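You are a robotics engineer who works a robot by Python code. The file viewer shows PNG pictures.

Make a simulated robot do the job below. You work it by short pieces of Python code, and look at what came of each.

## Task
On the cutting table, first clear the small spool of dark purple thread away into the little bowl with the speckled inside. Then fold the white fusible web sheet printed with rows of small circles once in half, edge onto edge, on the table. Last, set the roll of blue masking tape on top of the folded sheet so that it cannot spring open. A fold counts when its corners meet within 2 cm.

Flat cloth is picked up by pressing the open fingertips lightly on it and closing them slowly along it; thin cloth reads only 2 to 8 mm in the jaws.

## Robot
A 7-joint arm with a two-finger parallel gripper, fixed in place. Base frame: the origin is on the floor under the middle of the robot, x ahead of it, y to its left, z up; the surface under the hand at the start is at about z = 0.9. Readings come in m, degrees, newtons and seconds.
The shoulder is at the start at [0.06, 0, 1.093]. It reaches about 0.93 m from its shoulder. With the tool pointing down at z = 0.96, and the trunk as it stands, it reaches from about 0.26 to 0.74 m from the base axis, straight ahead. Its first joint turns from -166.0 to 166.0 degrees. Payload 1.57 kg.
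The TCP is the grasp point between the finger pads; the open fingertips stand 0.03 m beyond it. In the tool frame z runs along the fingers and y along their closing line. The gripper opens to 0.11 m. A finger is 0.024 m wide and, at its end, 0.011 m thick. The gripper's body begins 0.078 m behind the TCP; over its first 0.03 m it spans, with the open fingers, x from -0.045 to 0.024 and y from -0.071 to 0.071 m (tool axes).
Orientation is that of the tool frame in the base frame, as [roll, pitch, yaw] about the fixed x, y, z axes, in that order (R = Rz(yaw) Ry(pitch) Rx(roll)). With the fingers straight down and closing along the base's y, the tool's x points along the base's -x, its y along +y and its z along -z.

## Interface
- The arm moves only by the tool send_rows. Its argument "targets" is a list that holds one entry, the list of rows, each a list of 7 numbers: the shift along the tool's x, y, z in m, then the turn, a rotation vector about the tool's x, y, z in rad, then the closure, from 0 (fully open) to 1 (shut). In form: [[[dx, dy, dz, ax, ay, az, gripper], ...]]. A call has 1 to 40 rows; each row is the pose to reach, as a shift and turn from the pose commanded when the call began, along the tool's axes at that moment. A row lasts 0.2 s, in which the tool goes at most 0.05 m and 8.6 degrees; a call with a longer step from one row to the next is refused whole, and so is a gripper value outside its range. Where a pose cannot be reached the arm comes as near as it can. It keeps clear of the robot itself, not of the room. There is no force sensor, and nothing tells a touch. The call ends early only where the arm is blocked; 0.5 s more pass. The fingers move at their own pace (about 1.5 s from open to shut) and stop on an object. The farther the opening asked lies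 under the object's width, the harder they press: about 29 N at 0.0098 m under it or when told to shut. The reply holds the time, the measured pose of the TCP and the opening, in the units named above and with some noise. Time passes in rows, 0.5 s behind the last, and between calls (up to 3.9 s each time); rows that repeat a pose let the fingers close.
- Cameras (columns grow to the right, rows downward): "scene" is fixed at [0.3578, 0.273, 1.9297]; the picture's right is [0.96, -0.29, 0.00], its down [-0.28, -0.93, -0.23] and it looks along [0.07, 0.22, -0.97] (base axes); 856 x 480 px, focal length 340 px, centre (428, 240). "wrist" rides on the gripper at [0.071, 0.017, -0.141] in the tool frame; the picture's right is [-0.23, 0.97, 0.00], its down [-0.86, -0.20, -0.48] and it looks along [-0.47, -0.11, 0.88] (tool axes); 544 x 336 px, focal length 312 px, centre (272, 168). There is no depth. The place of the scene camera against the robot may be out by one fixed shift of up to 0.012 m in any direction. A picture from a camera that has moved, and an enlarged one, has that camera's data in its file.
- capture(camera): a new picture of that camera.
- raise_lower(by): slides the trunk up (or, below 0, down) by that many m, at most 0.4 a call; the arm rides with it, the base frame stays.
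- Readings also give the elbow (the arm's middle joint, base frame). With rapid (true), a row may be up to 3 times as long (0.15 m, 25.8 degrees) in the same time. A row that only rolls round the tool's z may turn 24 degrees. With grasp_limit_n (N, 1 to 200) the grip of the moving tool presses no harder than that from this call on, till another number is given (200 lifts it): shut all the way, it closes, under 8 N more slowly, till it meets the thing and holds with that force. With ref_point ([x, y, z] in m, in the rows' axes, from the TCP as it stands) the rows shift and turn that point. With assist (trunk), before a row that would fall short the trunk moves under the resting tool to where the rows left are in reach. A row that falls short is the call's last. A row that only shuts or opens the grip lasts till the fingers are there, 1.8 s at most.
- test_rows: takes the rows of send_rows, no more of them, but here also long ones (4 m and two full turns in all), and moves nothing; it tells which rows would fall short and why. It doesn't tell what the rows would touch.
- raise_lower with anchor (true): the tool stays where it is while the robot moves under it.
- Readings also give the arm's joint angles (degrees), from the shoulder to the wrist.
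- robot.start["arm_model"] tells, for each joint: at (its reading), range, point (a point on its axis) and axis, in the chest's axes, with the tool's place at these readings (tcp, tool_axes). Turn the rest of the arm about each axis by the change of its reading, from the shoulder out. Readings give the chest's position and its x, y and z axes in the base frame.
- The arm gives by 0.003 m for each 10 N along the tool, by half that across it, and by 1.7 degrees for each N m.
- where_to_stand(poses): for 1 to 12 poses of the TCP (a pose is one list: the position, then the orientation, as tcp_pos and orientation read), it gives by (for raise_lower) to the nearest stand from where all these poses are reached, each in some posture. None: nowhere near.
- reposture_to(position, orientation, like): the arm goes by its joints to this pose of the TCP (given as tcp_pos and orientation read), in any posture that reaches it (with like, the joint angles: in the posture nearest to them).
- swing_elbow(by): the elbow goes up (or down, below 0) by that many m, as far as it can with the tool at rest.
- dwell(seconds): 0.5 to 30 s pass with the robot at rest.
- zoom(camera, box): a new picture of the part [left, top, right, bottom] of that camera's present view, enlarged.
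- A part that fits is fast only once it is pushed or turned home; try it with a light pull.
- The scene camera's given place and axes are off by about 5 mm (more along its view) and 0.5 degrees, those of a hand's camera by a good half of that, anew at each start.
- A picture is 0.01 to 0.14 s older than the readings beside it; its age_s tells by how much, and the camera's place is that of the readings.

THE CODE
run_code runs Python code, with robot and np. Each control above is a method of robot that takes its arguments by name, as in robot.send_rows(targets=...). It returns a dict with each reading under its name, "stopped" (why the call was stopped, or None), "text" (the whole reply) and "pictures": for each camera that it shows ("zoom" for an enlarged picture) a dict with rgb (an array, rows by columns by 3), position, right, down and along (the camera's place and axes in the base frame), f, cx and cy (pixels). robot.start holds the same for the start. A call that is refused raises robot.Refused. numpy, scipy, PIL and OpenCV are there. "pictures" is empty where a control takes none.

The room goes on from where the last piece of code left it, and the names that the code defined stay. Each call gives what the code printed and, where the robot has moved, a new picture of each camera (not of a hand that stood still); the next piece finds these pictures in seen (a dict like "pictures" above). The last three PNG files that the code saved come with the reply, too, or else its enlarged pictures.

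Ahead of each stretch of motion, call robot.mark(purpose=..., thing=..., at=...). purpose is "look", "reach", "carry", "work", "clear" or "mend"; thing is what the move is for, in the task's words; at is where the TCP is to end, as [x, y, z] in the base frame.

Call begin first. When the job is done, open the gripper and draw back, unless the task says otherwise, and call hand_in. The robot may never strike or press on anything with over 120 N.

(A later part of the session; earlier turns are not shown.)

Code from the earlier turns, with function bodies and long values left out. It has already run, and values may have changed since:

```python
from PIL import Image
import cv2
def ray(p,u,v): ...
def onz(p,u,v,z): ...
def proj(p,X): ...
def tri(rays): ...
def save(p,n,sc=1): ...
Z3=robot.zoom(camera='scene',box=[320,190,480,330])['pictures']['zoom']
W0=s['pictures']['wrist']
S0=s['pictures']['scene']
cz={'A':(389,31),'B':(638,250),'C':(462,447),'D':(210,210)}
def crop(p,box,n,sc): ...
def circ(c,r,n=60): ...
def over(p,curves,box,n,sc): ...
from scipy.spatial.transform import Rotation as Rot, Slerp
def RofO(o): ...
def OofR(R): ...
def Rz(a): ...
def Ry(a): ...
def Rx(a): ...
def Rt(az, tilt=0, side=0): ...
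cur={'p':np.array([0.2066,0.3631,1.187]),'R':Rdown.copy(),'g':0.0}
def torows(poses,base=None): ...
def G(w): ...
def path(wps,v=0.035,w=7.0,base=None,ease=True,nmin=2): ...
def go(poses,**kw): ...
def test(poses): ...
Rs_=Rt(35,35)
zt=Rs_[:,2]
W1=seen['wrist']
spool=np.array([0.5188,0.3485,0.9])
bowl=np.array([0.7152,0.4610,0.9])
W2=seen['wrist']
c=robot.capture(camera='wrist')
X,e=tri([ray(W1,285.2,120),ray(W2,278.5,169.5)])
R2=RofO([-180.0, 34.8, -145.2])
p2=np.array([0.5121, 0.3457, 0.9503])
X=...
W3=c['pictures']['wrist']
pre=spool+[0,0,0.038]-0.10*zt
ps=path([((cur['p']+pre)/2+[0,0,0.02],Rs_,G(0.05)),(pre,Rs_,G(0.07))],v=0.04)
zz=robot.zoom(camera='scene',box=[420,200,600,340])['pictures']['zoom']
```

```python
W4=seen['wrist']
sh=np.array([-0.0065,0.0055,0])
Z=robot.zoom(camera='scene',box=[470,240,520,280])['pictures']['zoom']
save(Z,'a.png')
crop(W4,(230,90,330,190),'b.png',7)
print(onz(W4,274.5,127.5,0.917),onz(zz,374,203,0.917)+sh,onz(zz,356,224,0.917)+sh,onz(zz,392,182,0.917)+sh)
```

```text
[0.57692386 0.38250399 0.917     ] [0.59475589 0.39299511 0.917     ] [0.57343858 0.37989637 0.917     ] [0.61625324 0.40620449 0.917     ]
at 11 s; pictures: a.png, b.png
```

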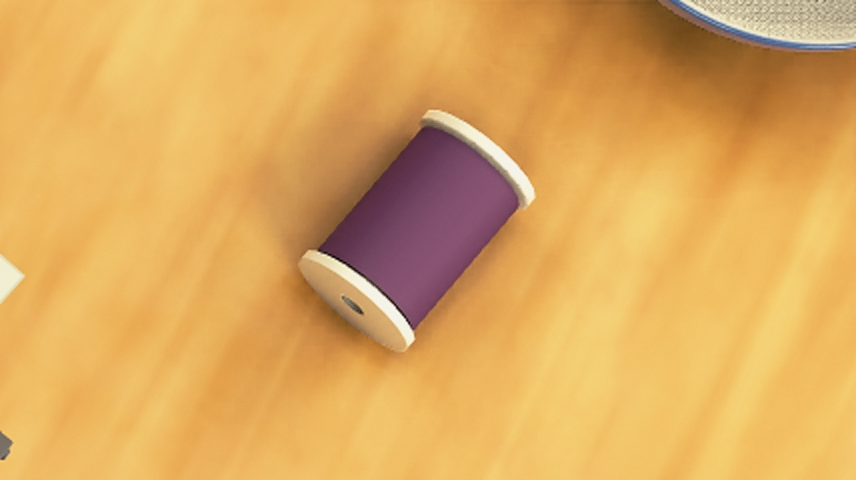

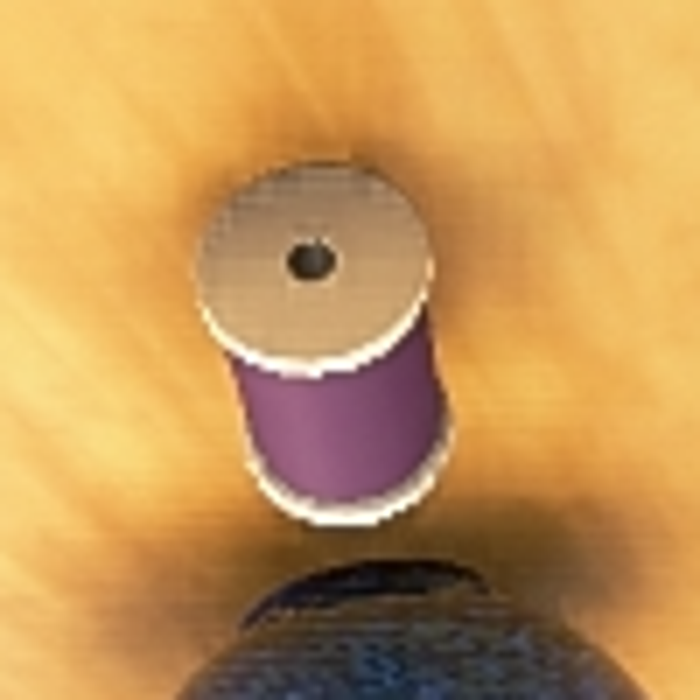

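```python
e1=onz(Z,351.5,304,0.917)+sh; e2=onz(Z,482,156,0.917)+sh
ax=(e2-e1);print(e1,e2,np.linalg.norm(ax)); az=np.degrees(np.arctan2(ax[1],ax[0]));print(az)
cs=(e1+e2)/2+[0.001,0.001,0]
Rg=Rt(az,20);zg=Rg[:,2]
tcpz=0.9+0.004+0.03*np.cos(np.radians(20))+0.012*np.sin(np.radians(20))
gp=cs-zg*(tcpz-cs[2])/np.cos(np.radians(20));print(cs,gp)
robot.mark(purpose='mend',thing='small spool of dark purple thread',at=list(map(float,gp)))
ps=path([(gp-0.05*zg,Rg,G(0.06)),(gp,Rg,G(0.06))],v=0.025)
ps+=[(gp,Rg,1.0)]
r=go(ps)
```

```text
[0.57240831 0.38024523 0.917     ] [0.61639104 0.40647175 0.917     ] 0.05120850431374348
30.80725898379406
[0.59539967 0.39435849 0.917     ] [0.58936781 0.39076175 0.93629502]
clock: 13.6
tcp_pos: [0.5879, 0.3917, 0.9374]
orientation: [180.0, 19.9, -149.3]
finger_gap: 0.0321
joint angles: [-37.8, 31.9, 18.4, 66.1, 3.3, 43.9, 4.4]
elbow: [0.2413, 0.1376, 1.2974]
joints allow a turn about the tool's z of: [160.0, -170.0]
trunk travel left (down, up): [-0.5, 0.09]
chest position: [-0.0004, 0.0, 1.092]
chest axes: [[1.0, 0.0, 0.0], [0.0, 1.0, -0.0001], [0.0, 0.0001, 1.0]]
err [-0.0015  0.0009  0.0011] [-0.05  0.09 -0.11]
at 14 s; pictures: scene, wrist
```

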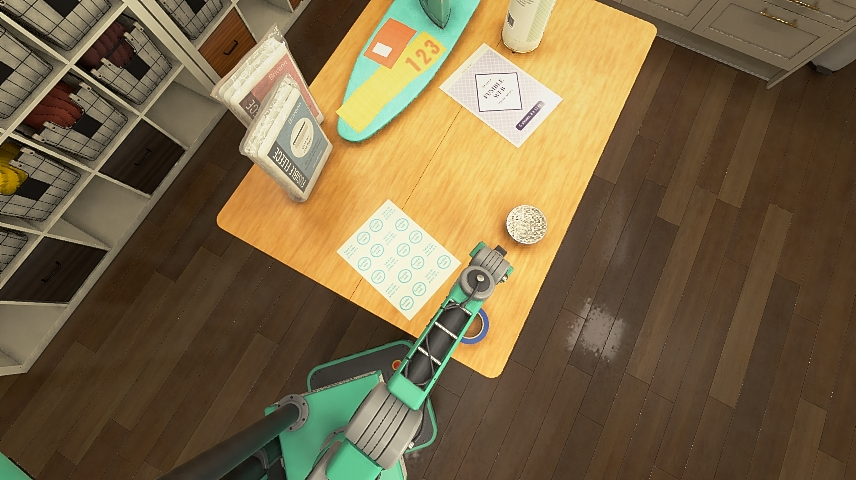

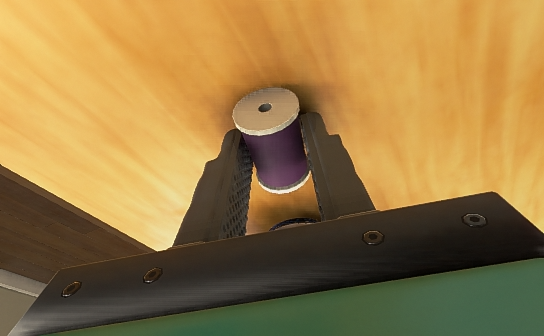

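```python
W5=seen['wrist']
loc=Rg.T@(cs-gp)   # spool centre in tool frame
Rb=Rt(33,33)
endp=bowl+[0,0,0.908-0.9+0.017+0.007]-Rb@loc
robot.mark(purpose='carry',thing='small spool of dark purple thread',at=list(map(float,endp)))
print(endp)
ps=path([(gp+[0.003,0.002,0.04],Rt(31.5,23),1)],v=0.014)
r=go(ps)
```

```text
[0.70582093 0.45490916 0.9492207 ]
clock: 14.9
tcp_pos: [0.5922, 0.3934, 0.9776]
orientation: [179.9, 23.2, -148.6]
finger_gap: 0.0321
joint angles: [-37.7, 28.1, 17.8, 67.4, 3.3, 43.6, 3.5]
elbow: [0.2274, 0.1298, 1.3131]
joints allow a turn about the tool's z of: [160.0, -170.0]
trunk travel left (down, up): [-0.5, 0.09]
chest position: [-0.0005, -0.0001, 1.092]
chest axes: [[1.0, 0.0, 0.0002], [0.0, 1.0, -0.0001], [-0.0002, 0.0001, 1.0]]
err [-0.0002  0.0006  0.0013] [ 0.18 -0.12 -0.06]
at 15 s; pictures: scene, wrist
```

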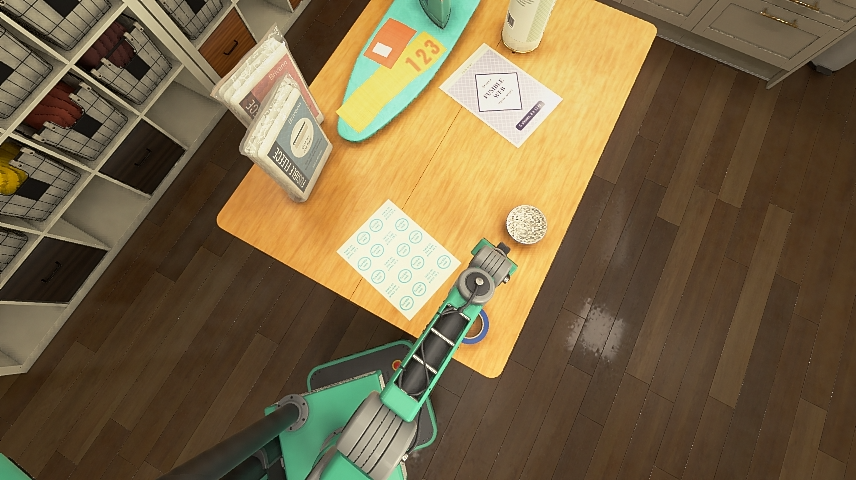

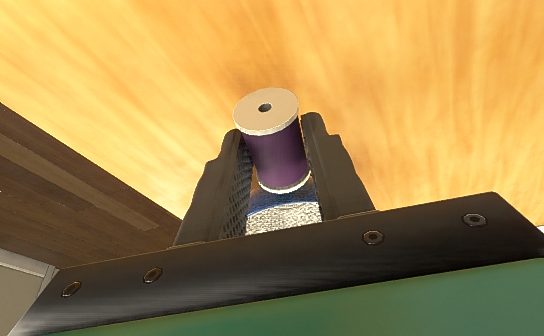

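```python
endp=endp+[0,0,0.001]
p0=cur['p'];dv=endp-p0;dv[2]=0
ps=path([(p0+0.25*dv+[0,0,0.034],Rt(32,28),1),(p0+0.85*dv+[0,0,0.034],Rb,1),(endp+[0,0,0.03],Rb,1),(endp,Rb,1)],v=0.022)
print(len(ps))
r=go(ps)
```

```text
10
clock: 17.4
tcp_pos: [0.7072, 0.4555, 0.949]
orientation: [-180.0, 33.2, -146.9]
finger_gap: 0.0321
joint angles: [-35.8, 58.3, 7.9, 37.4, 2.1, 43.2, 0.9]
elbow: [0.2938, 0.1692, 1.2035]
joints allow a turn about the tool's z of: [170.0, -170.0]
trunk travel left (down, up): [-0.5, 0.09]
chest position: [-0.0004, -0.0001, 1.092]
chest axes: [[1.0, 0.0, 0.0], [0.0, 1.0, -0.0001], [0.0, 0.0001, 1.0]]
err [ 0.0014  0.0006 -0.0012] [ 0.11 -0.17  0.1 ]
at 17 s; pictures: scene, wrist
```

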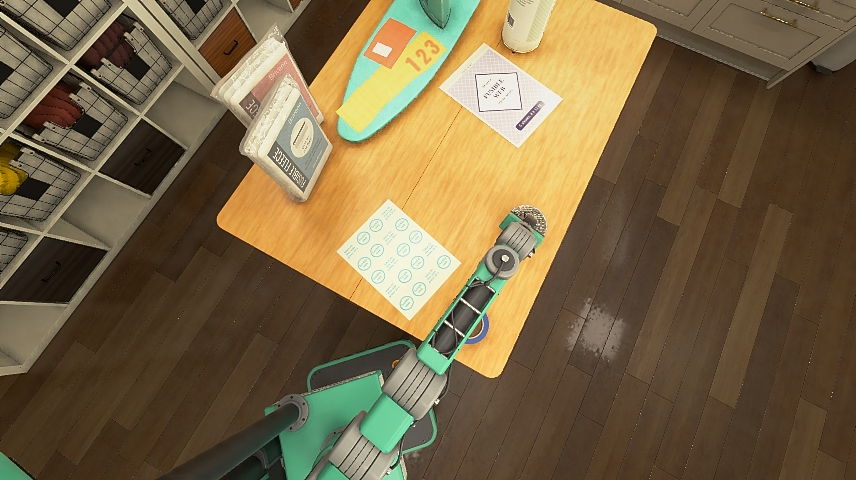

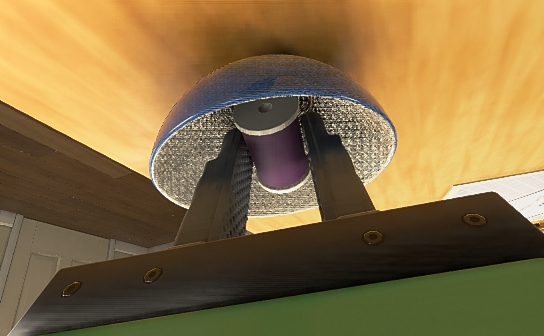

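```python
C0={k:onz(Z3,*v,0.901)+sh for k,v in cz.items()}
mAD=(C0['A']+C0['D'])/2; mBC=(C0['B']+C0['C'])/2
u=mAD-mBC; L=np.linalg.norm(u); u/=L; vv=np.array([u[1],-u[0],0]); azs=np.degrees(np.arctan2(vv[1],vv[0]))
print(C0,L,u,azs)
Rp=Rt(azs)
pin=mAD-0.0325*u; pin[2]=0.93
robot.mark(purpose='clear',thing='small spool of dark purple thread',at=list(map(float,endp+[-0.012,-0.008,0.06])))
up=endp+[-0.012,-0.008,0.06]
b2={'p':endp,'R':Rb,'g':G(0.045)}
ps=[(endp,Rb,G(0.045)),(endp,Rb,G(0.045))]+path([(up,Rb,G(0.045))],v=0.025,base=b2)
r=go(ps)
ps=path([(up+0.35*(pin-up)*[1,1,0]+[0,0,0.02],Rt(azs,22),G(0.045)),(pin+[0,0,0.06],Rp,G(0.045))],v=0.045)
test(ps+[(pin,Rp,G(0.045))]); print(len(ps))
```

```text
{'A': array([0.33948898, 0.6768179 , 0.901     ]), 'B': array([0.49807796, 0.41305917, 0.901     ]), 'C': array([0.30023761, 0.29384389, 0.901     ]), 'D': array([0.14041439, 0.55877163, 0.901     ])} 0.30858374375066344 [-0.51592511  0.85663369  0.        ] 31.05931062762361
clock: 19.3
tcp_pos: [0.6955, 0.4494, 1.0096]
orientation: [-180.0, 33.2, -146.9]
finger_gap: 0.0448
joint angles: [-36.0, 50.8, 7.9, 41.4, 2.4, 46.8, 0.7]
elbow: [0.2817, 0.1588, 1.2428]
joints allow a turn about the tool's z of: [170.0, -170.0]
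trunk travel left (down, up): [-0.5, 0.09]
chest position: [-0.0002, 0.0001, 1.092]
chest axes: [[1.0, 0.0, -0.0002], [0.0, 1.0, -0.0003], [0.0002, 0.0003, 1.0]]
err [ 0.0017  0.0025 -0.0006] [ 0.11 -0.17  0.1 ]
every row is in reach
12
at 19 s; pictures: scene, wrist
```

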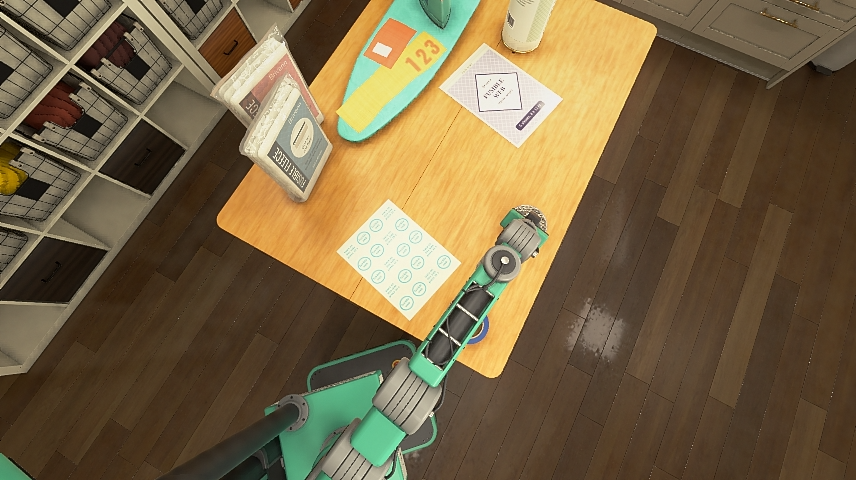

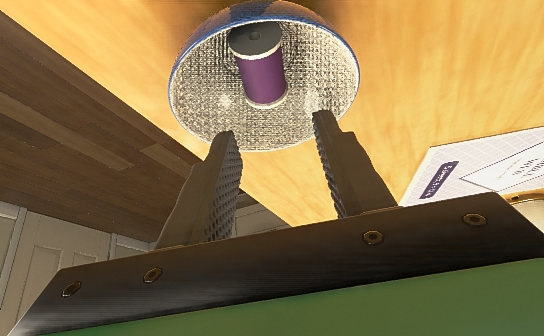

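```python
print([((onz(S0,a,b,0.9)+sh)-mAD)@u for a,b in[(300,202),(333,148)]])
robot.mark(purpose='reach',thing='white fusible web sheet',at=list(map(float,pin)))
r=go(ps)
```

```text
[np.float64(0.20270056184538474), np.float64(0.26085699810355273)]
clock: 22.2
tcp_pos: [0.2553, 0.5903, 0.9921]
orientation: [-179.8, 0.1, -149.0]
finger_gap: 0.0448
joint angles: [-71.9, 42.5, 10.1, 49.1, 1.0, 78.4, 39.9]
elbow: [0.1394, 0.2384, 1.2769]
joints allow a turn about the tool's z of: [130.0, -210.0]
trunk travel left (down, up): [-0.5, 0.09]
chest position: [-0.0004, 0.0, 1.092]
chest axes: [[1.0, 0.0, 0.0], [0.0, 1.0, -0.0002], [0.0, 0.0002, 1.0]]
err [-0.0014  0.0003  0.0021] [-0.12 -0.19 -0.06]
at 22 s; pictures: scene, wrist
```

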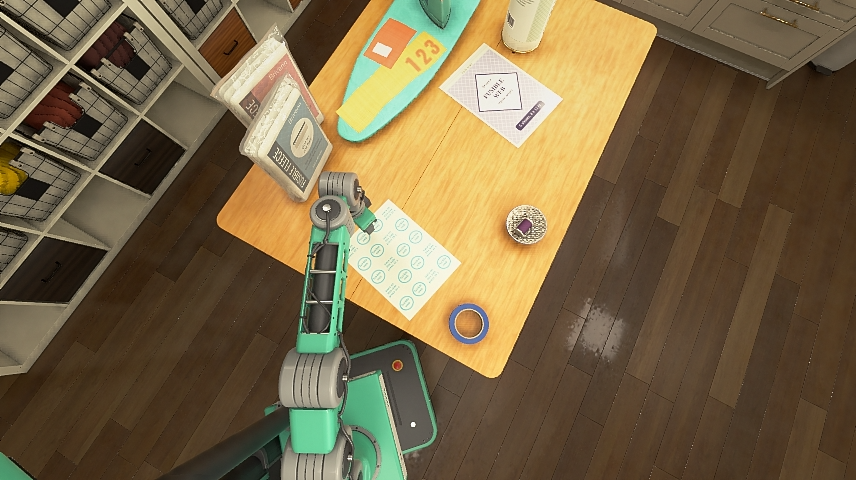

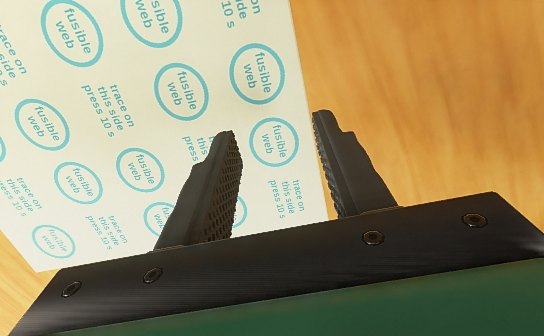

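```python
W6=seen['wrist']
ctr=(mAD+mBC)/2
def rect(p,z=0.9,half=(0.2,0.16),res=0.0005,c=None,shift=np.zeros(3)):
    c=ctr if c is None else c
    a=np.arange(-half[0],half[0],res);b=np.arange(half[1],-half[1],-res)
    A_,B_=np.meshgrid(a,b)
    X=c[None,None,:]+A_[...,None]*u-B_[...,None]*vv; X[...,2]=z
    rr=X-shift-p['position'];d=rr@p['along']
    mx=(p['cx']+p['f']*(rr@p['right'])/d-0.5).astype(np.float32);my=(p['cy']+p['f']*(rr@p['down'])/d-0.5).astype(np.float32)
    mx[d<=0]=-10
    return cv2.remap(p['rgb'],mx,my,cv2.INTER_CUBIC)
def rings(p,shift=np.zeros(3)):
    im=rect(p,shift=shift).astype(float)
    m=np.clip((im[...,2]-im[...,0])/(im[...,1]+20)+0.05,0,1).astype(np.float32)
    k=np.zeros((101,101),np.float32); cv2.circle(k,(50,50),37,1,5); k-=k.mean()
    sc=cv2.matchTemplate(m,k,cv2.TM_CCOEFF_NORMED)
    out=[]
    while sc.max()>0.5:
        y,x=np.unravel_index(sc.argmax(),sc.shape); val=sc[y,x]
        X=ctr+(-0.2+(x+50)*0.0005)*u-(0.16-(y+50)*0.0005)*vv; X[2]=0.9
        out.append((X,proj(p,X-shift),val)); sc[max(0,y-40):y+40,max(0,x-40):x+40]=0
    return out
views={'Z3':Z3,'W0':W0,'W1':W1,'W2':W2,'W4':W4,'W6':W6}
det={k:rings(p,sh if k=='Z3' else np.zeros(3)) for k,p in views.items()}
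print({k:len(v) for k,v in det.items()})
obs=[]
for k in views:
    for X,px,val in det[k]:
        d=[np.linalg.norm(X-Y[0]) for Y in det['Z3']];i=int(np.argmin(d))
        if d[i]<0.015: obs.append((k,i,px)); 
        if k!='Z3':print(k,i,(X-det['Z3'][i][0]).round(4),round(float(val),2))
Image.fromarray(np.hstack([rect(W6),rect(Z3,shift=sh)])).save('a.png')
```

```text
{'Z3': 18, 'W0': 10, 'W1': 3, 'W2': 1, 'W4': 2, 'W6': 11}
W0 6 [ 0.0068 -0.0006  0.    ] 0.73
W0 11 [ 0.0085 -0.0025  0.    ] 0.71
W0 14 [ 0.007 -0.001  0.   ] 0.71
W0 10 [ 0.0084 -0.0014  0.    ] 0.71
W0 13 [ 0.0077 -0.0012  0.    ] 0.71
W0 8 [ 0.0087 -0.0018  0.    ] 0.71
W0 15 [ 0.0072 -0.0003  0.    ] 0.7
W0 16 [ 0.0088 -0.0011  0.    ] 0.68
W0 17 [ 0.0079 -0.0005  0.    ] 0.68
W0 5 [ 0.0062 -0.0015  0.    ] 0.67
W1 5 [ 0.0303 -0.0425  0.    ] 1.0
W1 5 [0.0015 0.0015 0.    ] 0.62
W1 5 [ 0.0491 -0.0311  0.    ] 0.59
W2 5 [0.0015 0.0015 0.    ] 0.57
W4 5 [0.0033 0.0032 0.    ] 0.62
W4 12 [0.0054 0.0056 0.    ] 0.52
W6 5 [ 0.0039 -0.0035  0.    ] 0.7
W6 9 [ 0.005  -0.0034  0.    ] 0.66
W6 14 [ 0.0047 -0.003   0.    ] 0.66
W6 13 [ 0.0054 -0.0032  0.    ] 0.65
W6 16 [ 0.0078 -0.0023  0.    ] 0.65
W6 11 [ 0.0059 -0.004   0.    ] 0.64
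W6 10 [ 0.0057 -0.0036  0.    ] 0.64
W6 8 [ 0.0061 -0.0033  0.    ] 0.62
W6 17 [ 0.0058 -0.0029  0.    ] 0.58
W6 12 [ 0.004  -0.0046  0.    ] 0.53
W6 7 [ 0.0065 -0.0031  0.    ] 0.5
at 22 s; pictures: a.png
```

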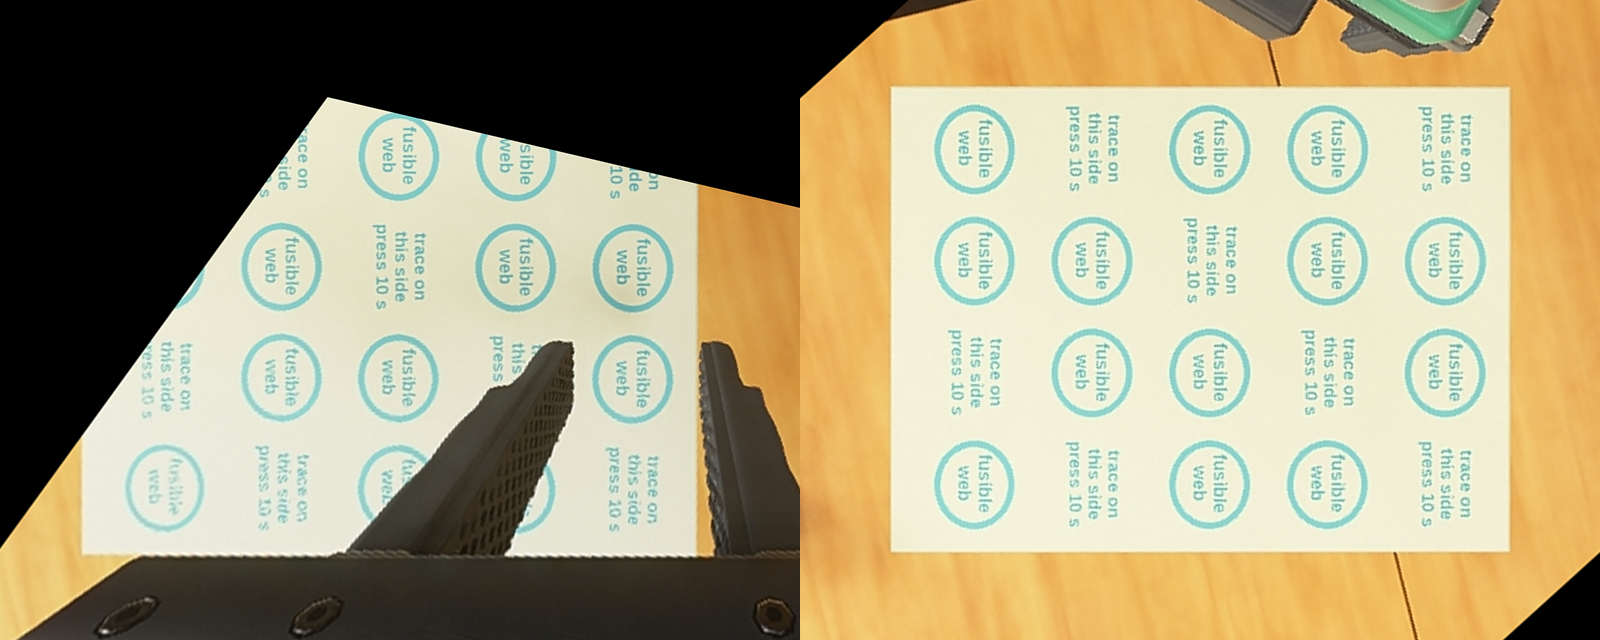

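```python
from scipy.optimize import least_squares
def corr(p,d):
    M=np.c_[p['right'],p['down'],p['along']]; M2=M@Rot.from_rotvec(d[3:6]).as_matrix()
    q=dict(p); q['position']=p['position']+M@d[:3]; q['right'],q['down'],q['along']=M2.T; return q
O=[('Z3',i,det['Z3'][i][1]) for i in range(5,18)]
for k in views:
    if k=='Z3':continue
    for X,px,val in det[k]:
        d=[np.linalg.norm(X-Y[0]) for Y in det['Z3']];i=int(np.argmin(d))
        if d[i]<0.015 and i>=5 and val>0.55:O.append((k,i,px))
P0={i:det['Z3'][i][0][:2] for i in range(5,18)}
for k in 'ABCD': P0[k]=C0[k][:2]; O.append(('Z3',k,np.array(cz[k])+0.))
O+=[('W0','A',np.array([508,108.3])),('W0','C',np.array([242,139.5])),('W1','B',np.array([354.4,69.8])),('W2','B',np.array([367.5,95])),('W4','B',np.array([340,69.3])),('W6','B',np.array([35,272.]))]
keys=list(P0);wv=['W0','W1','W2','W4','W6']
def unpack(x): return x[0],x[1:7],x[7:13],x[13:43].reshape(5,6),dict(zip(keys,x[43:].reshape(-1,2)))
def res(x):
    z,dw,ds,dn,P=unpack(x)
    cams={k:corr(views[k],dw+dn[j]) for j,k in enumerate(wv)};cams['Z3']=corr(Z3,ds)
    r_=[(proj(cams[k],np.r_[P[i],z])-px)/0.7 for k,i,px in O]
    return np.r_[np.concatenate(r_),dw[:3]/0.002,dw[3:]/0.005,ds[:3]/0.008,ds[3:]/0.008,(dn[:,:3]/0.0006).ravel(),(dn[:,3:]/0.002).ravel(),(z-0.9)/0.01]
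x0=np.r_[0.9,np.zeros(42),np.array([P0[k] for k in keys]).ravel()]
so=least_squares(res,x0,x_scale=1e-3)
z,dw,ds,dn,P=unpack(so.x);cov=np.linalg.inv(so.jac.T@so.jac)
print(z,np.sqrt(cov[0,0]),dw.round(4),ds.round(4),np.sqrt(np.mean(so.fun**2)))
print({k:P[k].round(4) for k in 'ABCD'},np.sqrt(np.diag(cov))[-8:].round(4))
Wc=corr(W6,dw);R6=RofO(r['orientation']);p6=np.array(r['tcp_pos'])
over(Wc,[np.array([p6+R6@[x,sg*0.0224,z_] for x,z_ in[(0.012,-0.04),(0.012,0.03),(-0.012,0.03),(-0.012,-0.04)]]) for sg in(1,-1)],(170,80,400,250),'a.png',5)
```

```text
0.9024687353999278 0.001719116903252092 [-0.0011 -0.0005 -0.0001  0.0028 -0.0023 -0.0015] [-0.0025  0.0014  0.0163  0.0011 -0.0022  0.0042] 0.40078055844026095
{'A': array([0.3429, 0.6698]), 'B': array([0.4979, 0.4093]), 'C': array([0.3032, 0.293 ]), 'D': array([0.1469, 0.5544])} [0.0015 0.0021 0.0017 0.0022 0.0018 0.002  0.0017 0.0019]
at 22 s; pictures: a.png
```

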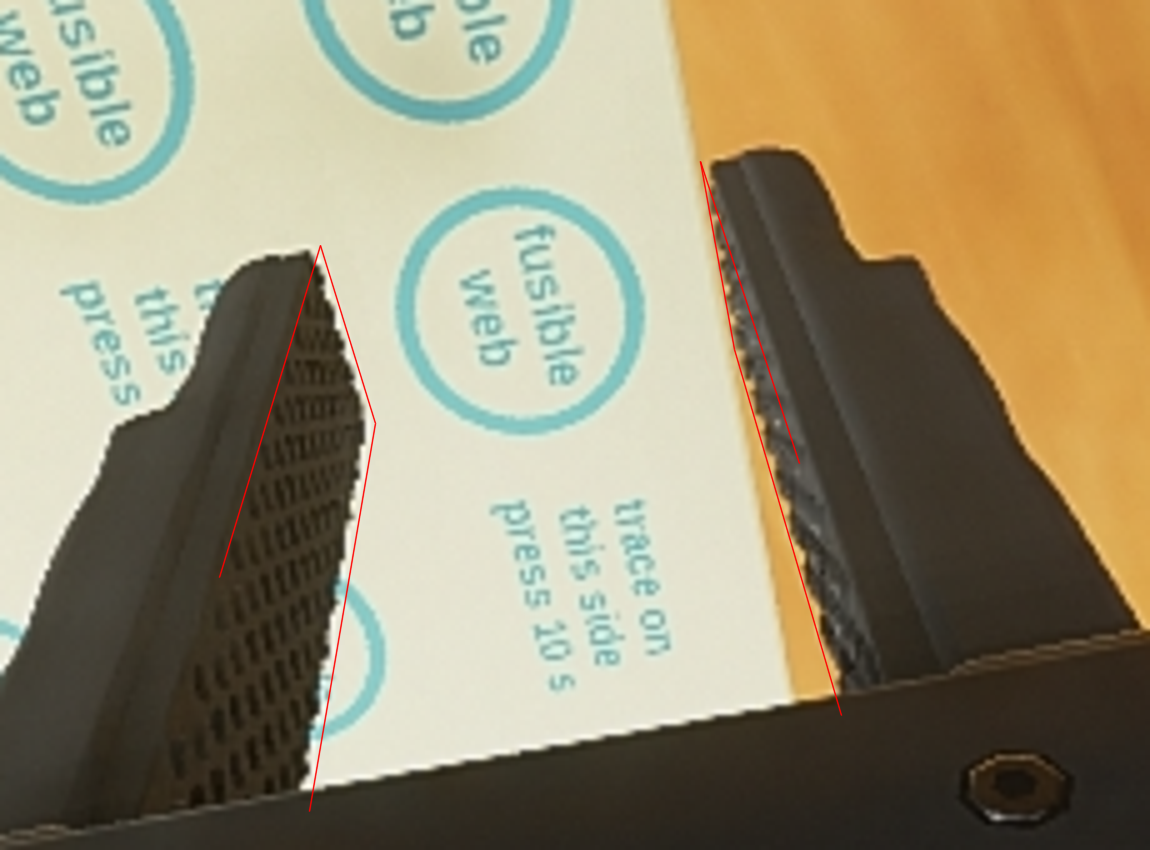

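```python
C1={k:np.r_[P[k],z] for k in 'ABCD'}; ZT=z
mAD=(C1['A']+C1['D'])/2; mBC=(C1['B']+C1['C'])/2; ctr=(mAD+mBC)/2
u=mAD-mBC; L=np.linalg.norm(u); u/=L; vv=np.array([u[1],-u[0],0]); azs=np.degrees(np.arctan2(vv[1],vv[0])); print(L,azs)
Rp=Rt(azs)
pin=mAD-0.0325*u; pin[2]=0.9295
robot.mark(purpose='reach',thing='white fusible web sheet',at=list(map(float,pin)))
g0=G(0.045)
ps=[(pin+[0,0,h],Rp,g0) for h in (0.048,0.03,0.015,0.007,0.003,0.0)]
ps[0]=((ps[0][0]+cur['p']*[1,1,0]+[0,0,ps[0][0][2]])/2,Rp,g0)
r=go(ps)
```

```text
0.3038546571244673 30.816928107557747
clock: 23.6
tcp_pos: [0.2622, 0.584, 0.9309]
orientation: [-179.9, 0.1, -148.9]
finger_gap: 0.0448
joint angles: [-71.0, 42.8, 13.9, 52.7, 0.2, 70.7, 39.7]
elbow: [0.1473, 0.2427, 1.2641]
joints allow a turn about the tool's z of: [130.0, -210.0]
trunk travel left (down, up): [-0.5, 0.09]
chest position: [-0.0005, -0.0001, 1.0921]
chest axes: [[1.0, 0.0, 0.0001], [0.0, 1.0, -0.0001], [-0.0001, 0.0001, 1.0]]
err [ 0.0007 -0.0002  0.0014] [-0.03 -0.14  0.28]
at 24 s; pictures: scene, wrist
```

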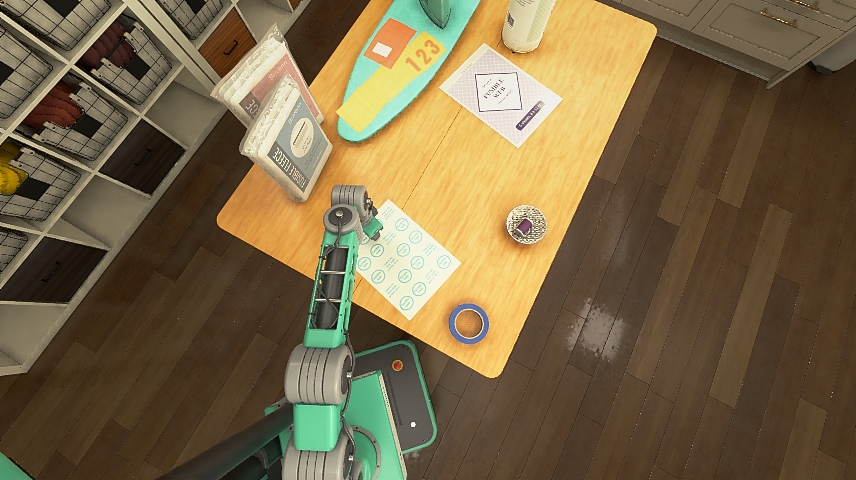

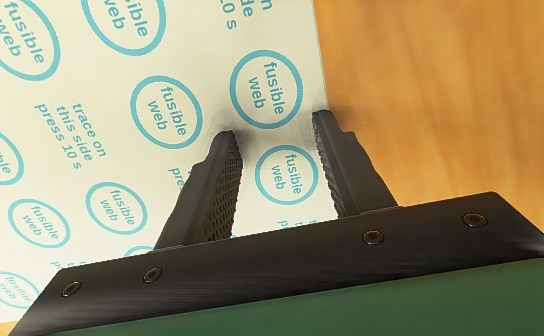

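```python
W7=seen['wrist'];W7c=corr(W7,dw)
dd=rings(W7c)
pairs=[]
for X,px,val in dd:
    d={i:np.linalg.norm(X[:2]-P[i]) for i in range(5,18)};i=min(d,key=d.get)
    if d[i]<0.015 and val>0.55:pairs.append((i,px))
f=lambda x:np.concatenate([proj(W7c,np.r_[P[i]+x[:2],x[2]])-px for i,px in pairs])
so2=least_squares(f,[0,0,0.902],x_scale=1e-3);print(len(pairs),so2.x,np.abs(so2.fun).max())
R7=RofO(r['orientation']);p7=np.array(r['tcp_pos'])
print('edge',(onz(W7c,320,50,ZT)-p7)@u,(onz(W7c,327,105,ZT)-p7)@u)
crop(W7,(180,70,400,200),'a.png',5)
```

```text
6 [ 2.19973669e-03 -3.48496214e-04  9.01650120e-01] 0.8739069074163694
edge 0.031938313325308124 0.03138401090760743
at 24 s; pictures: a.png
```

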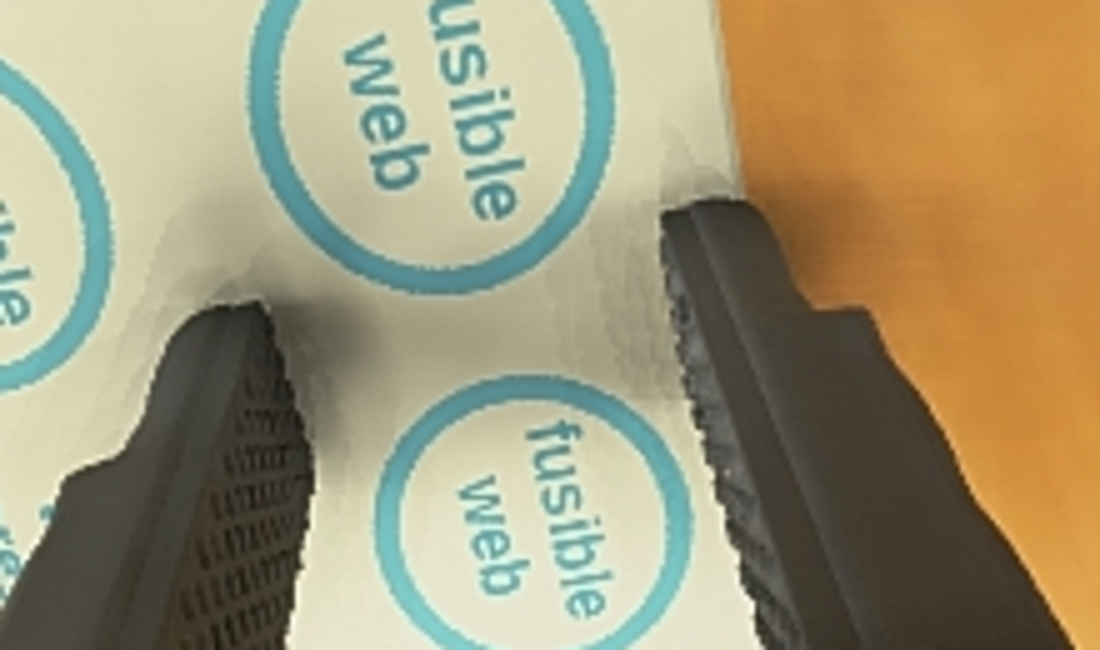

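```python
robot.mark(purpose='work',thing='white fusible web sheet',at=list(map(float,pin-[0,0,0.001])))
pp=pin-[0,0,0.001]
ps=[(pp,Rp,g0)]+[(pp,Rp,G(w)) for w in (0.04,0.035,0.03,0.025,0.02,0.015,0.01,0.005,0.0)]
r=go(ps)
save(robot.zoom(camera='scene',box=[320,190,480,330])['pictures']['zoom'],'a.png')
```

```text
clock: 27.9
tcp_pos: [0.261, 0.5859, 0.9306]
orientation: [180.0, 0.2, -149.2]
finger_gap: 0.0
joint angles: [-71.1, 42.7, 14.0, 52.8, 0.2, 70.3, 40.1]
elbow: [0.1431, 0.2444, 1.2637]
joints allow a turn about the tool's z of: [130.0, -210.0]
trunk travel left (down, up): [-0.5, 0.09]
chest position: [-0.0005, -0.0002, 1.092]
chest axes: [[1.0, 0.0, 0.0001], [0.0, 1.0, 0.0], [-0.0001, 0.0, 1.0]]
err [-0.0005  0.0017  0.0021] [ 0.1  -0.17 -0.02]
at 28 s; pictures: scene, wrist, a.png
```

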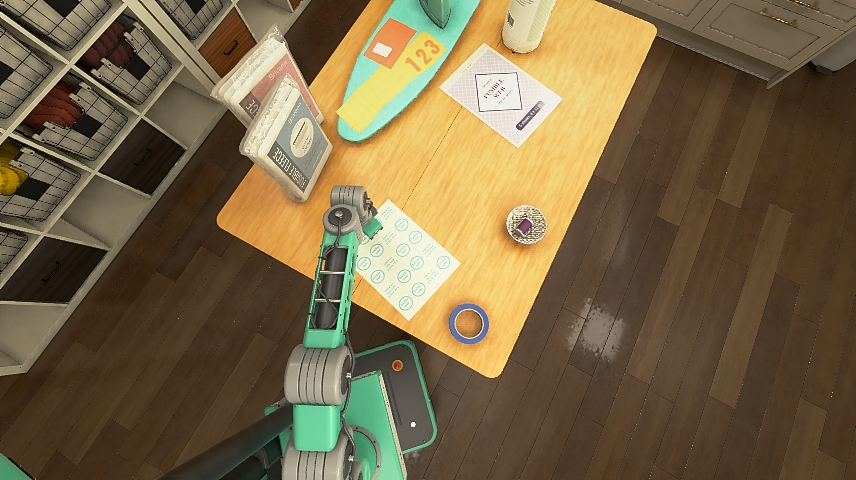

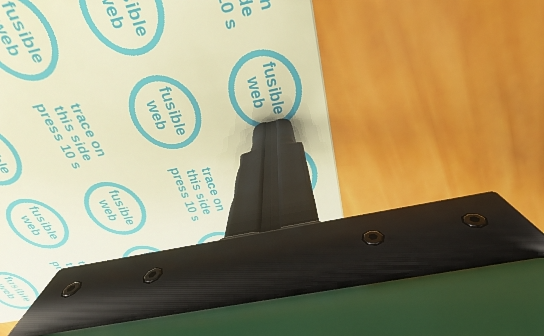

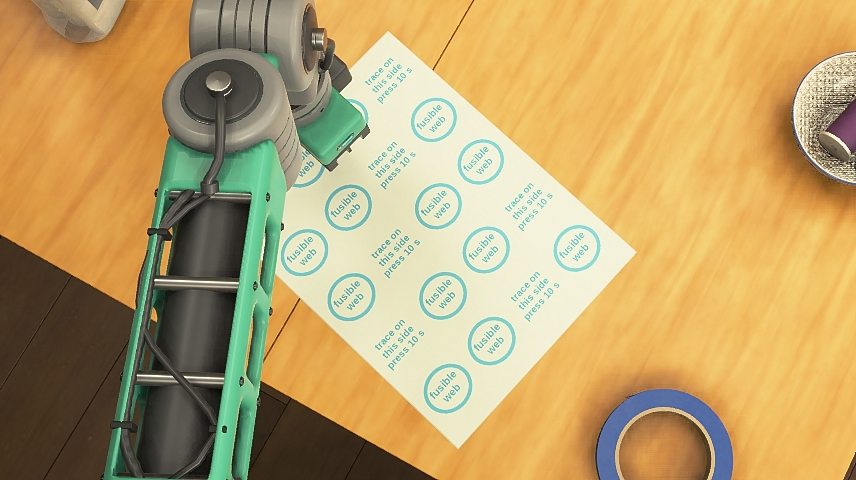

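```python
pin=mAD-0.038*u; pin[2]=0.9275
robot.mark(purpose='mend',thing='white fusible web sheet',at=list(map(float,pin)))
g0=G(0.09)
ps=[(pp+[0,0,0.008],Rp,1),(pin+[0,0,0.015],Rp,G(0.02)),(pin+[0,0,0.015],Rp,g0),(pin+[0,0,0.008],Rp,g0),(pin+[0,0,0.003],Rp,g0),(pin,Rp,g0)]
ps+=[(pin,Rp,G(w)) for w in (0.085,0.08,0.075,0.07,0.065,0.06)]
r=go(ps)
save(robot.zoom(camera='scene',box=[320,190,480,330])['pictures']['zoom'],'a.png')
```

```text
clock: 32.8
tcp_pos: [0.2643, 0.5785, 0.931]
orientation: [-179.5, 0.1, -149.4]
finger_gap: 0.0604
joint angles: [-70.9, 41.8, 14.4, 53.8, 1.2, 70.2, 39.1]
elbow: [0.1456, 0.2439, 1.2637]
joints allow a turn about the tool's z of: [130.0, -210.0]
trunk travel left (down, up): [-0.5, 0.09]
chest position: [-0.0005, -0.0005, 1.092]
chest axes: [[1.0, 0.0, 0.0001], [0.0, 1.0, 0.0003], [-0.0001, -0.0003, 1.0]]
err [-0.0001 -0.0009  0.0035] [-0.38 -0.34 -0.22]
at 33 s; pictures: scene, wrist, a.png
```

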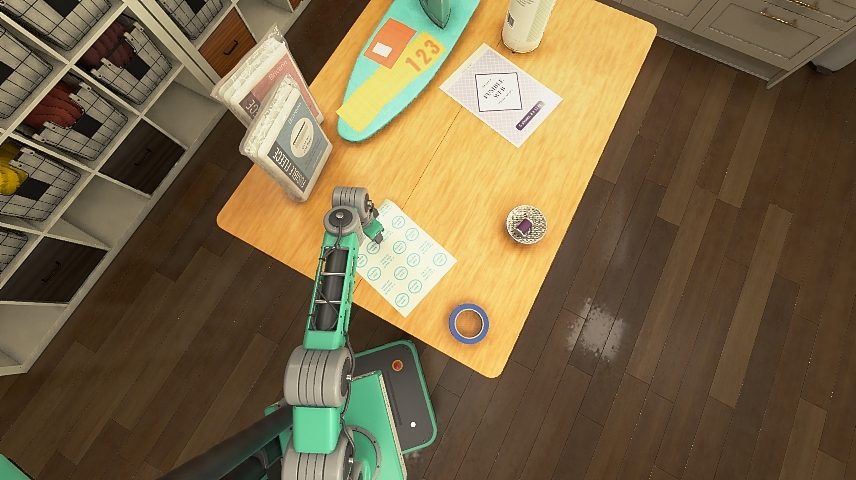

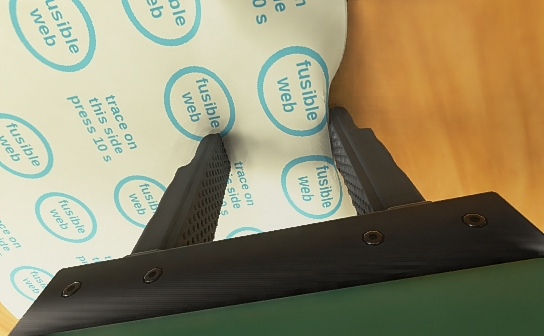

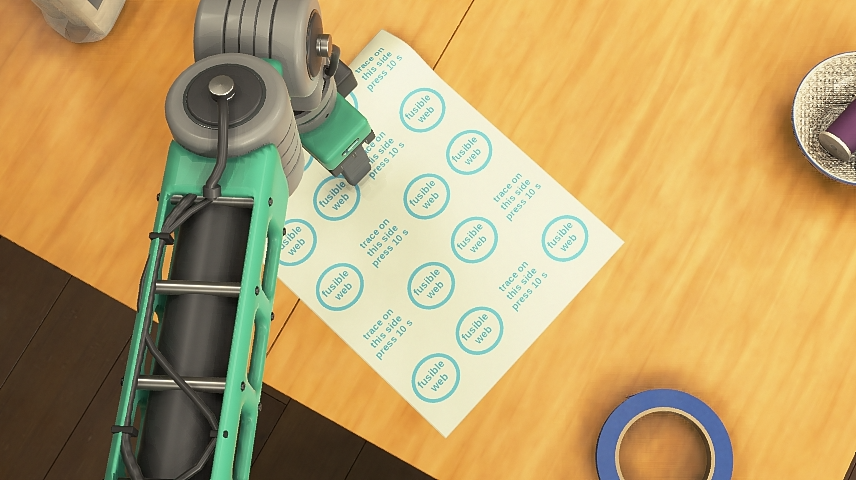

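```python
W8=seen['wrist'];save(W8,'b.png',2.5)
robot.mark(purpose='work',thing='white fusible web sheet',at=list(map(float,pin)))
ps=[(pin,Rp,G(w)) for w in (0.053,0.046,0.039,0.032,0.025,0.018,0.011,0.0)]
r=go(ps)
save(robot.zoom(camera='scene',box=[320,190,480,330])['pictures']['zoom'],'a.png')
```

```text
clock: 41.3
tcp_pos: [0.2635, 0.5798, 0.9309]
orientation: [-180.0, 0.2, -149.3]
finger_gap: 0.0039
joint angles: [-70.7, 41.6, 14.6, 54.0, 0.2, 69.8, 39.6]
elbow: [0.1415, 0.2388, 1.2669]
joints allow a turn about the tool's z of: [130.0, -210.0]
trunk travel left (down, up): [-0.5, 0.09]
chest position: [-0.0005, -0.0003, 1.092]
chest axes: [[1.0, 0.0, 0.0001], [0.0, 1.0, 0.0001], [-0.0001, -0.0001, 1.0]]
err [-0.0009  0.0004  0.0034] [ 0.1  -0.17 -0.12]
at 41 s; pictures: scene, wrist, b.png, a.png
```

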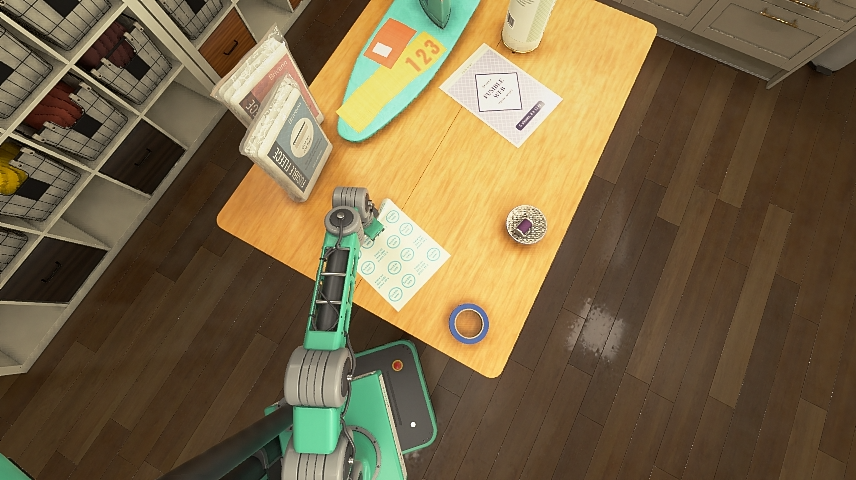

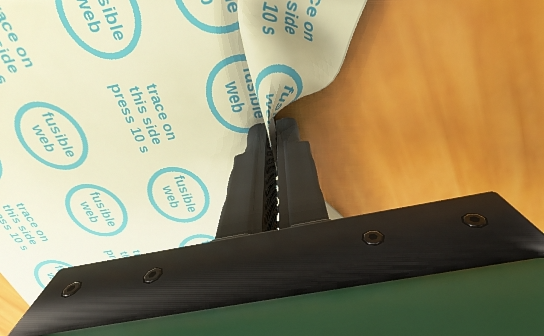

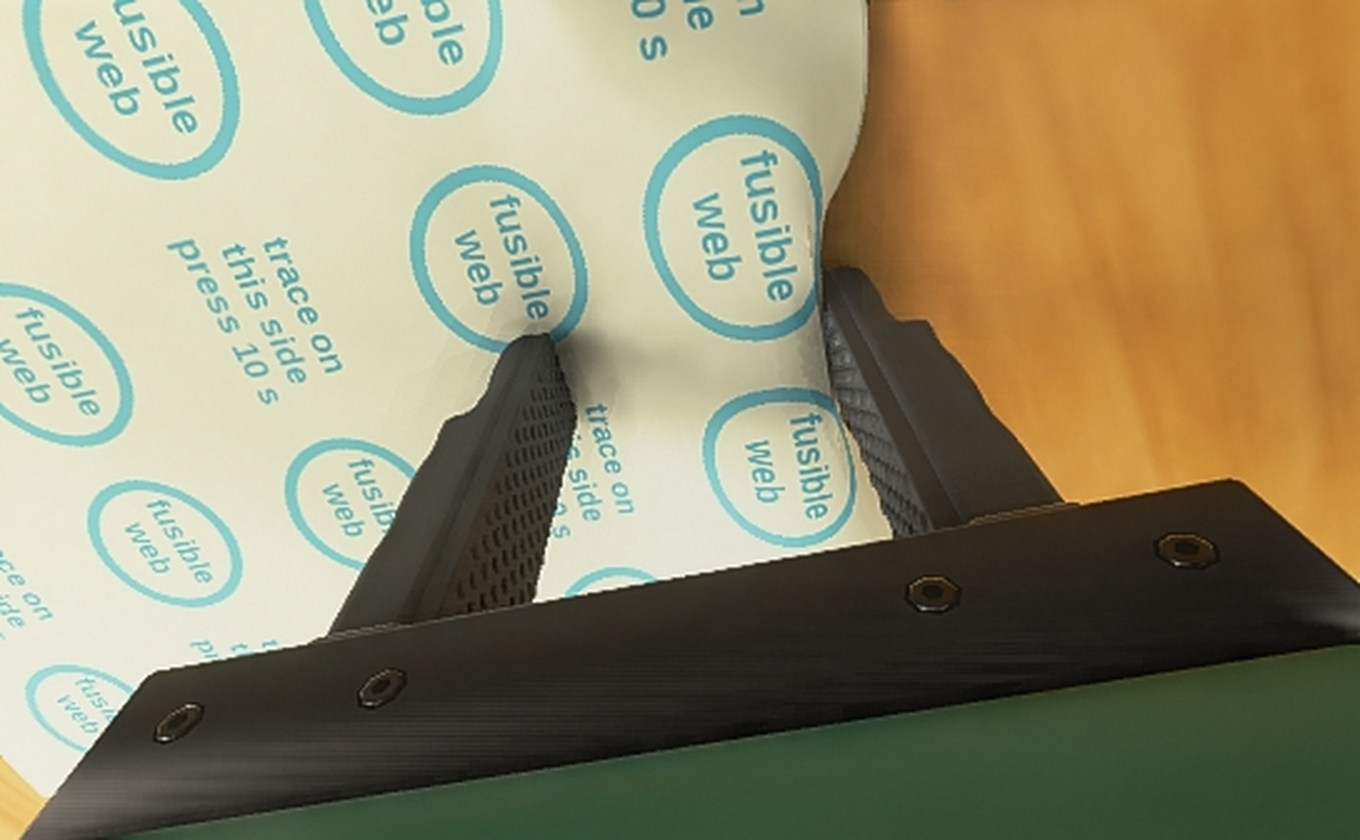

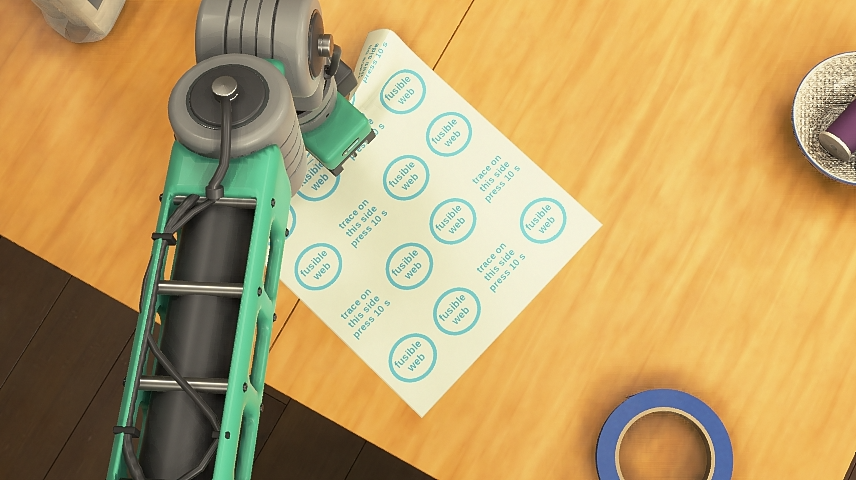

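```python
W9=seen['wrist']
def zs(box=[320,190,480,330]): return robot.zoom(camera='scene',box=box)['pictures']['zoom']
Z9=zs();Z9c=corr(Z9,ds)
B9=onz(Z9c,602,225,ZT);C9=onz(Z9c,422,417,ZT);m9=(B9+C9)/2
print(B9,C9,np.linalg.norm(B9-C9),'moved',(m9-mBC)@u,(m9-mBC)@vv,'tcp to BC',(pin-m9)@u,(pin-m9)@vv,np.degrees(np.arctan2(*(B9-C9)[1::-1])))
save(robot.zoom(camera='wrist',box=[180,0,400,200])['pictures']['zoom'],'a.png',2)
save(zs([355,190,415,240]),'b.png')
```

```text
[0.47468774 0.4401225  0.90246874] [0.2776315  0.32693022 0.90246874] 0.22725240349335685 moved 0.040326962127042766 -0.004357565672967738 tcp to BC 0.22552769499742453 0.004357565672967725 29.87375196550112
at 41 s; pictures: a.png, b.png
```

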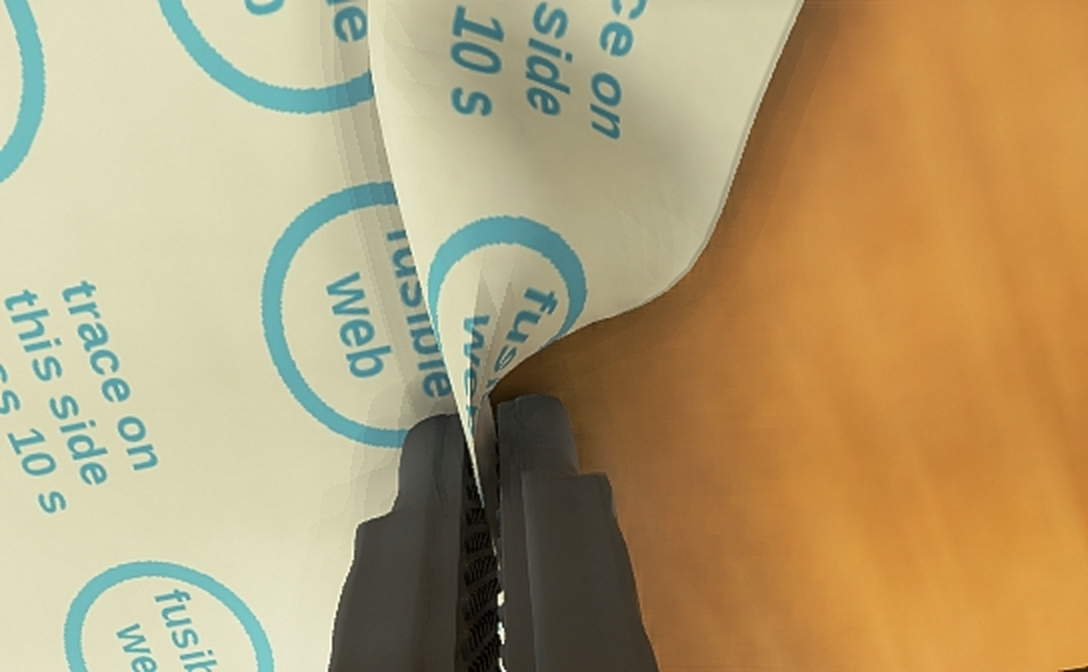

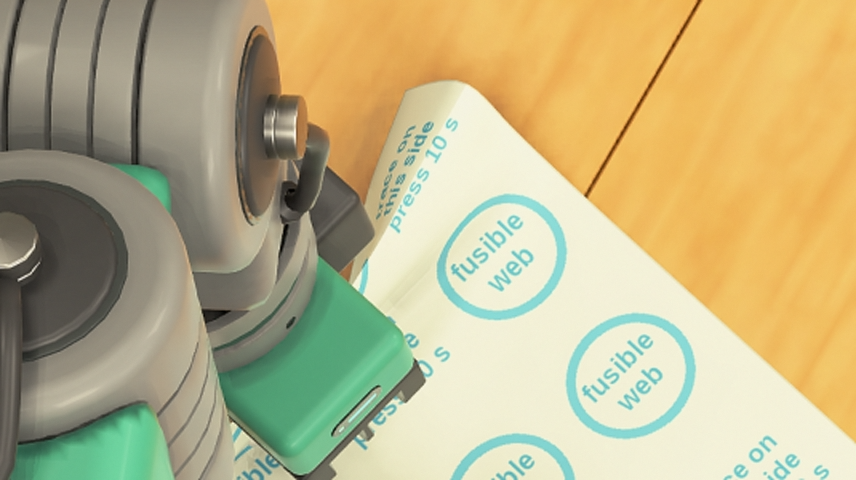

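```python
def tippose(x,h,side,g=1.0,lat=0.002,m=None):
    m=m9 if m is None else m
    R=Rt(azs,0,side); tip=m+x*u+lat*vv; tip=np.array([tip[0],tip[1],0.901+h])
    return (tip-0.03*R[:,2],R,g)
fin=tippose(0.08,0.015,48)
robot.mark(purpose='work',thing='white fusible web sheet',at=list(map(float,fin[0])))
ps=path([tippose(0.222,0.025,0,lat=0.004),tippose(0.203,0.062,2,lat=0.003),tippose(0.165,0.086,10),tippose(0.135,0.086,20)],v=0.014,w=4)
print(len(ps)); test(ps+[tippose(0.1,0.06,38),fin])
r=go(ps)
save(zs(),'a.png')
```

```text
13
every row is in reach
clock: 44.4
tcp_pos: [0.3141, 0.4915, 1.0153]
orientation: [159.8, 0.1, -149.2]
finger_gap: 0.0019
joint angles: [-49.9, 17.5, 18.5, 76.8, -34.7, 55.3, 50.0]
elbow: [0.1691, 0.1296, 1.3477]
joints allow a turn about the tool's z of: [120.0, -220.0]
trunk travel left (down, up): [-0.5, 0.09]
chest position: [-0.0005, 0.0002, 1.092]
chest axes: [[1.0, 0.0, 0.0001], [0.0, 1.0, -0.0004], [-0.0001, 0.0004, 1.0]]
err [ 0.0001 -0.0002  0.0001] [ 0.22  0.02 -0.02]
at 44 s; pictures: scene, wrist, a.png
```

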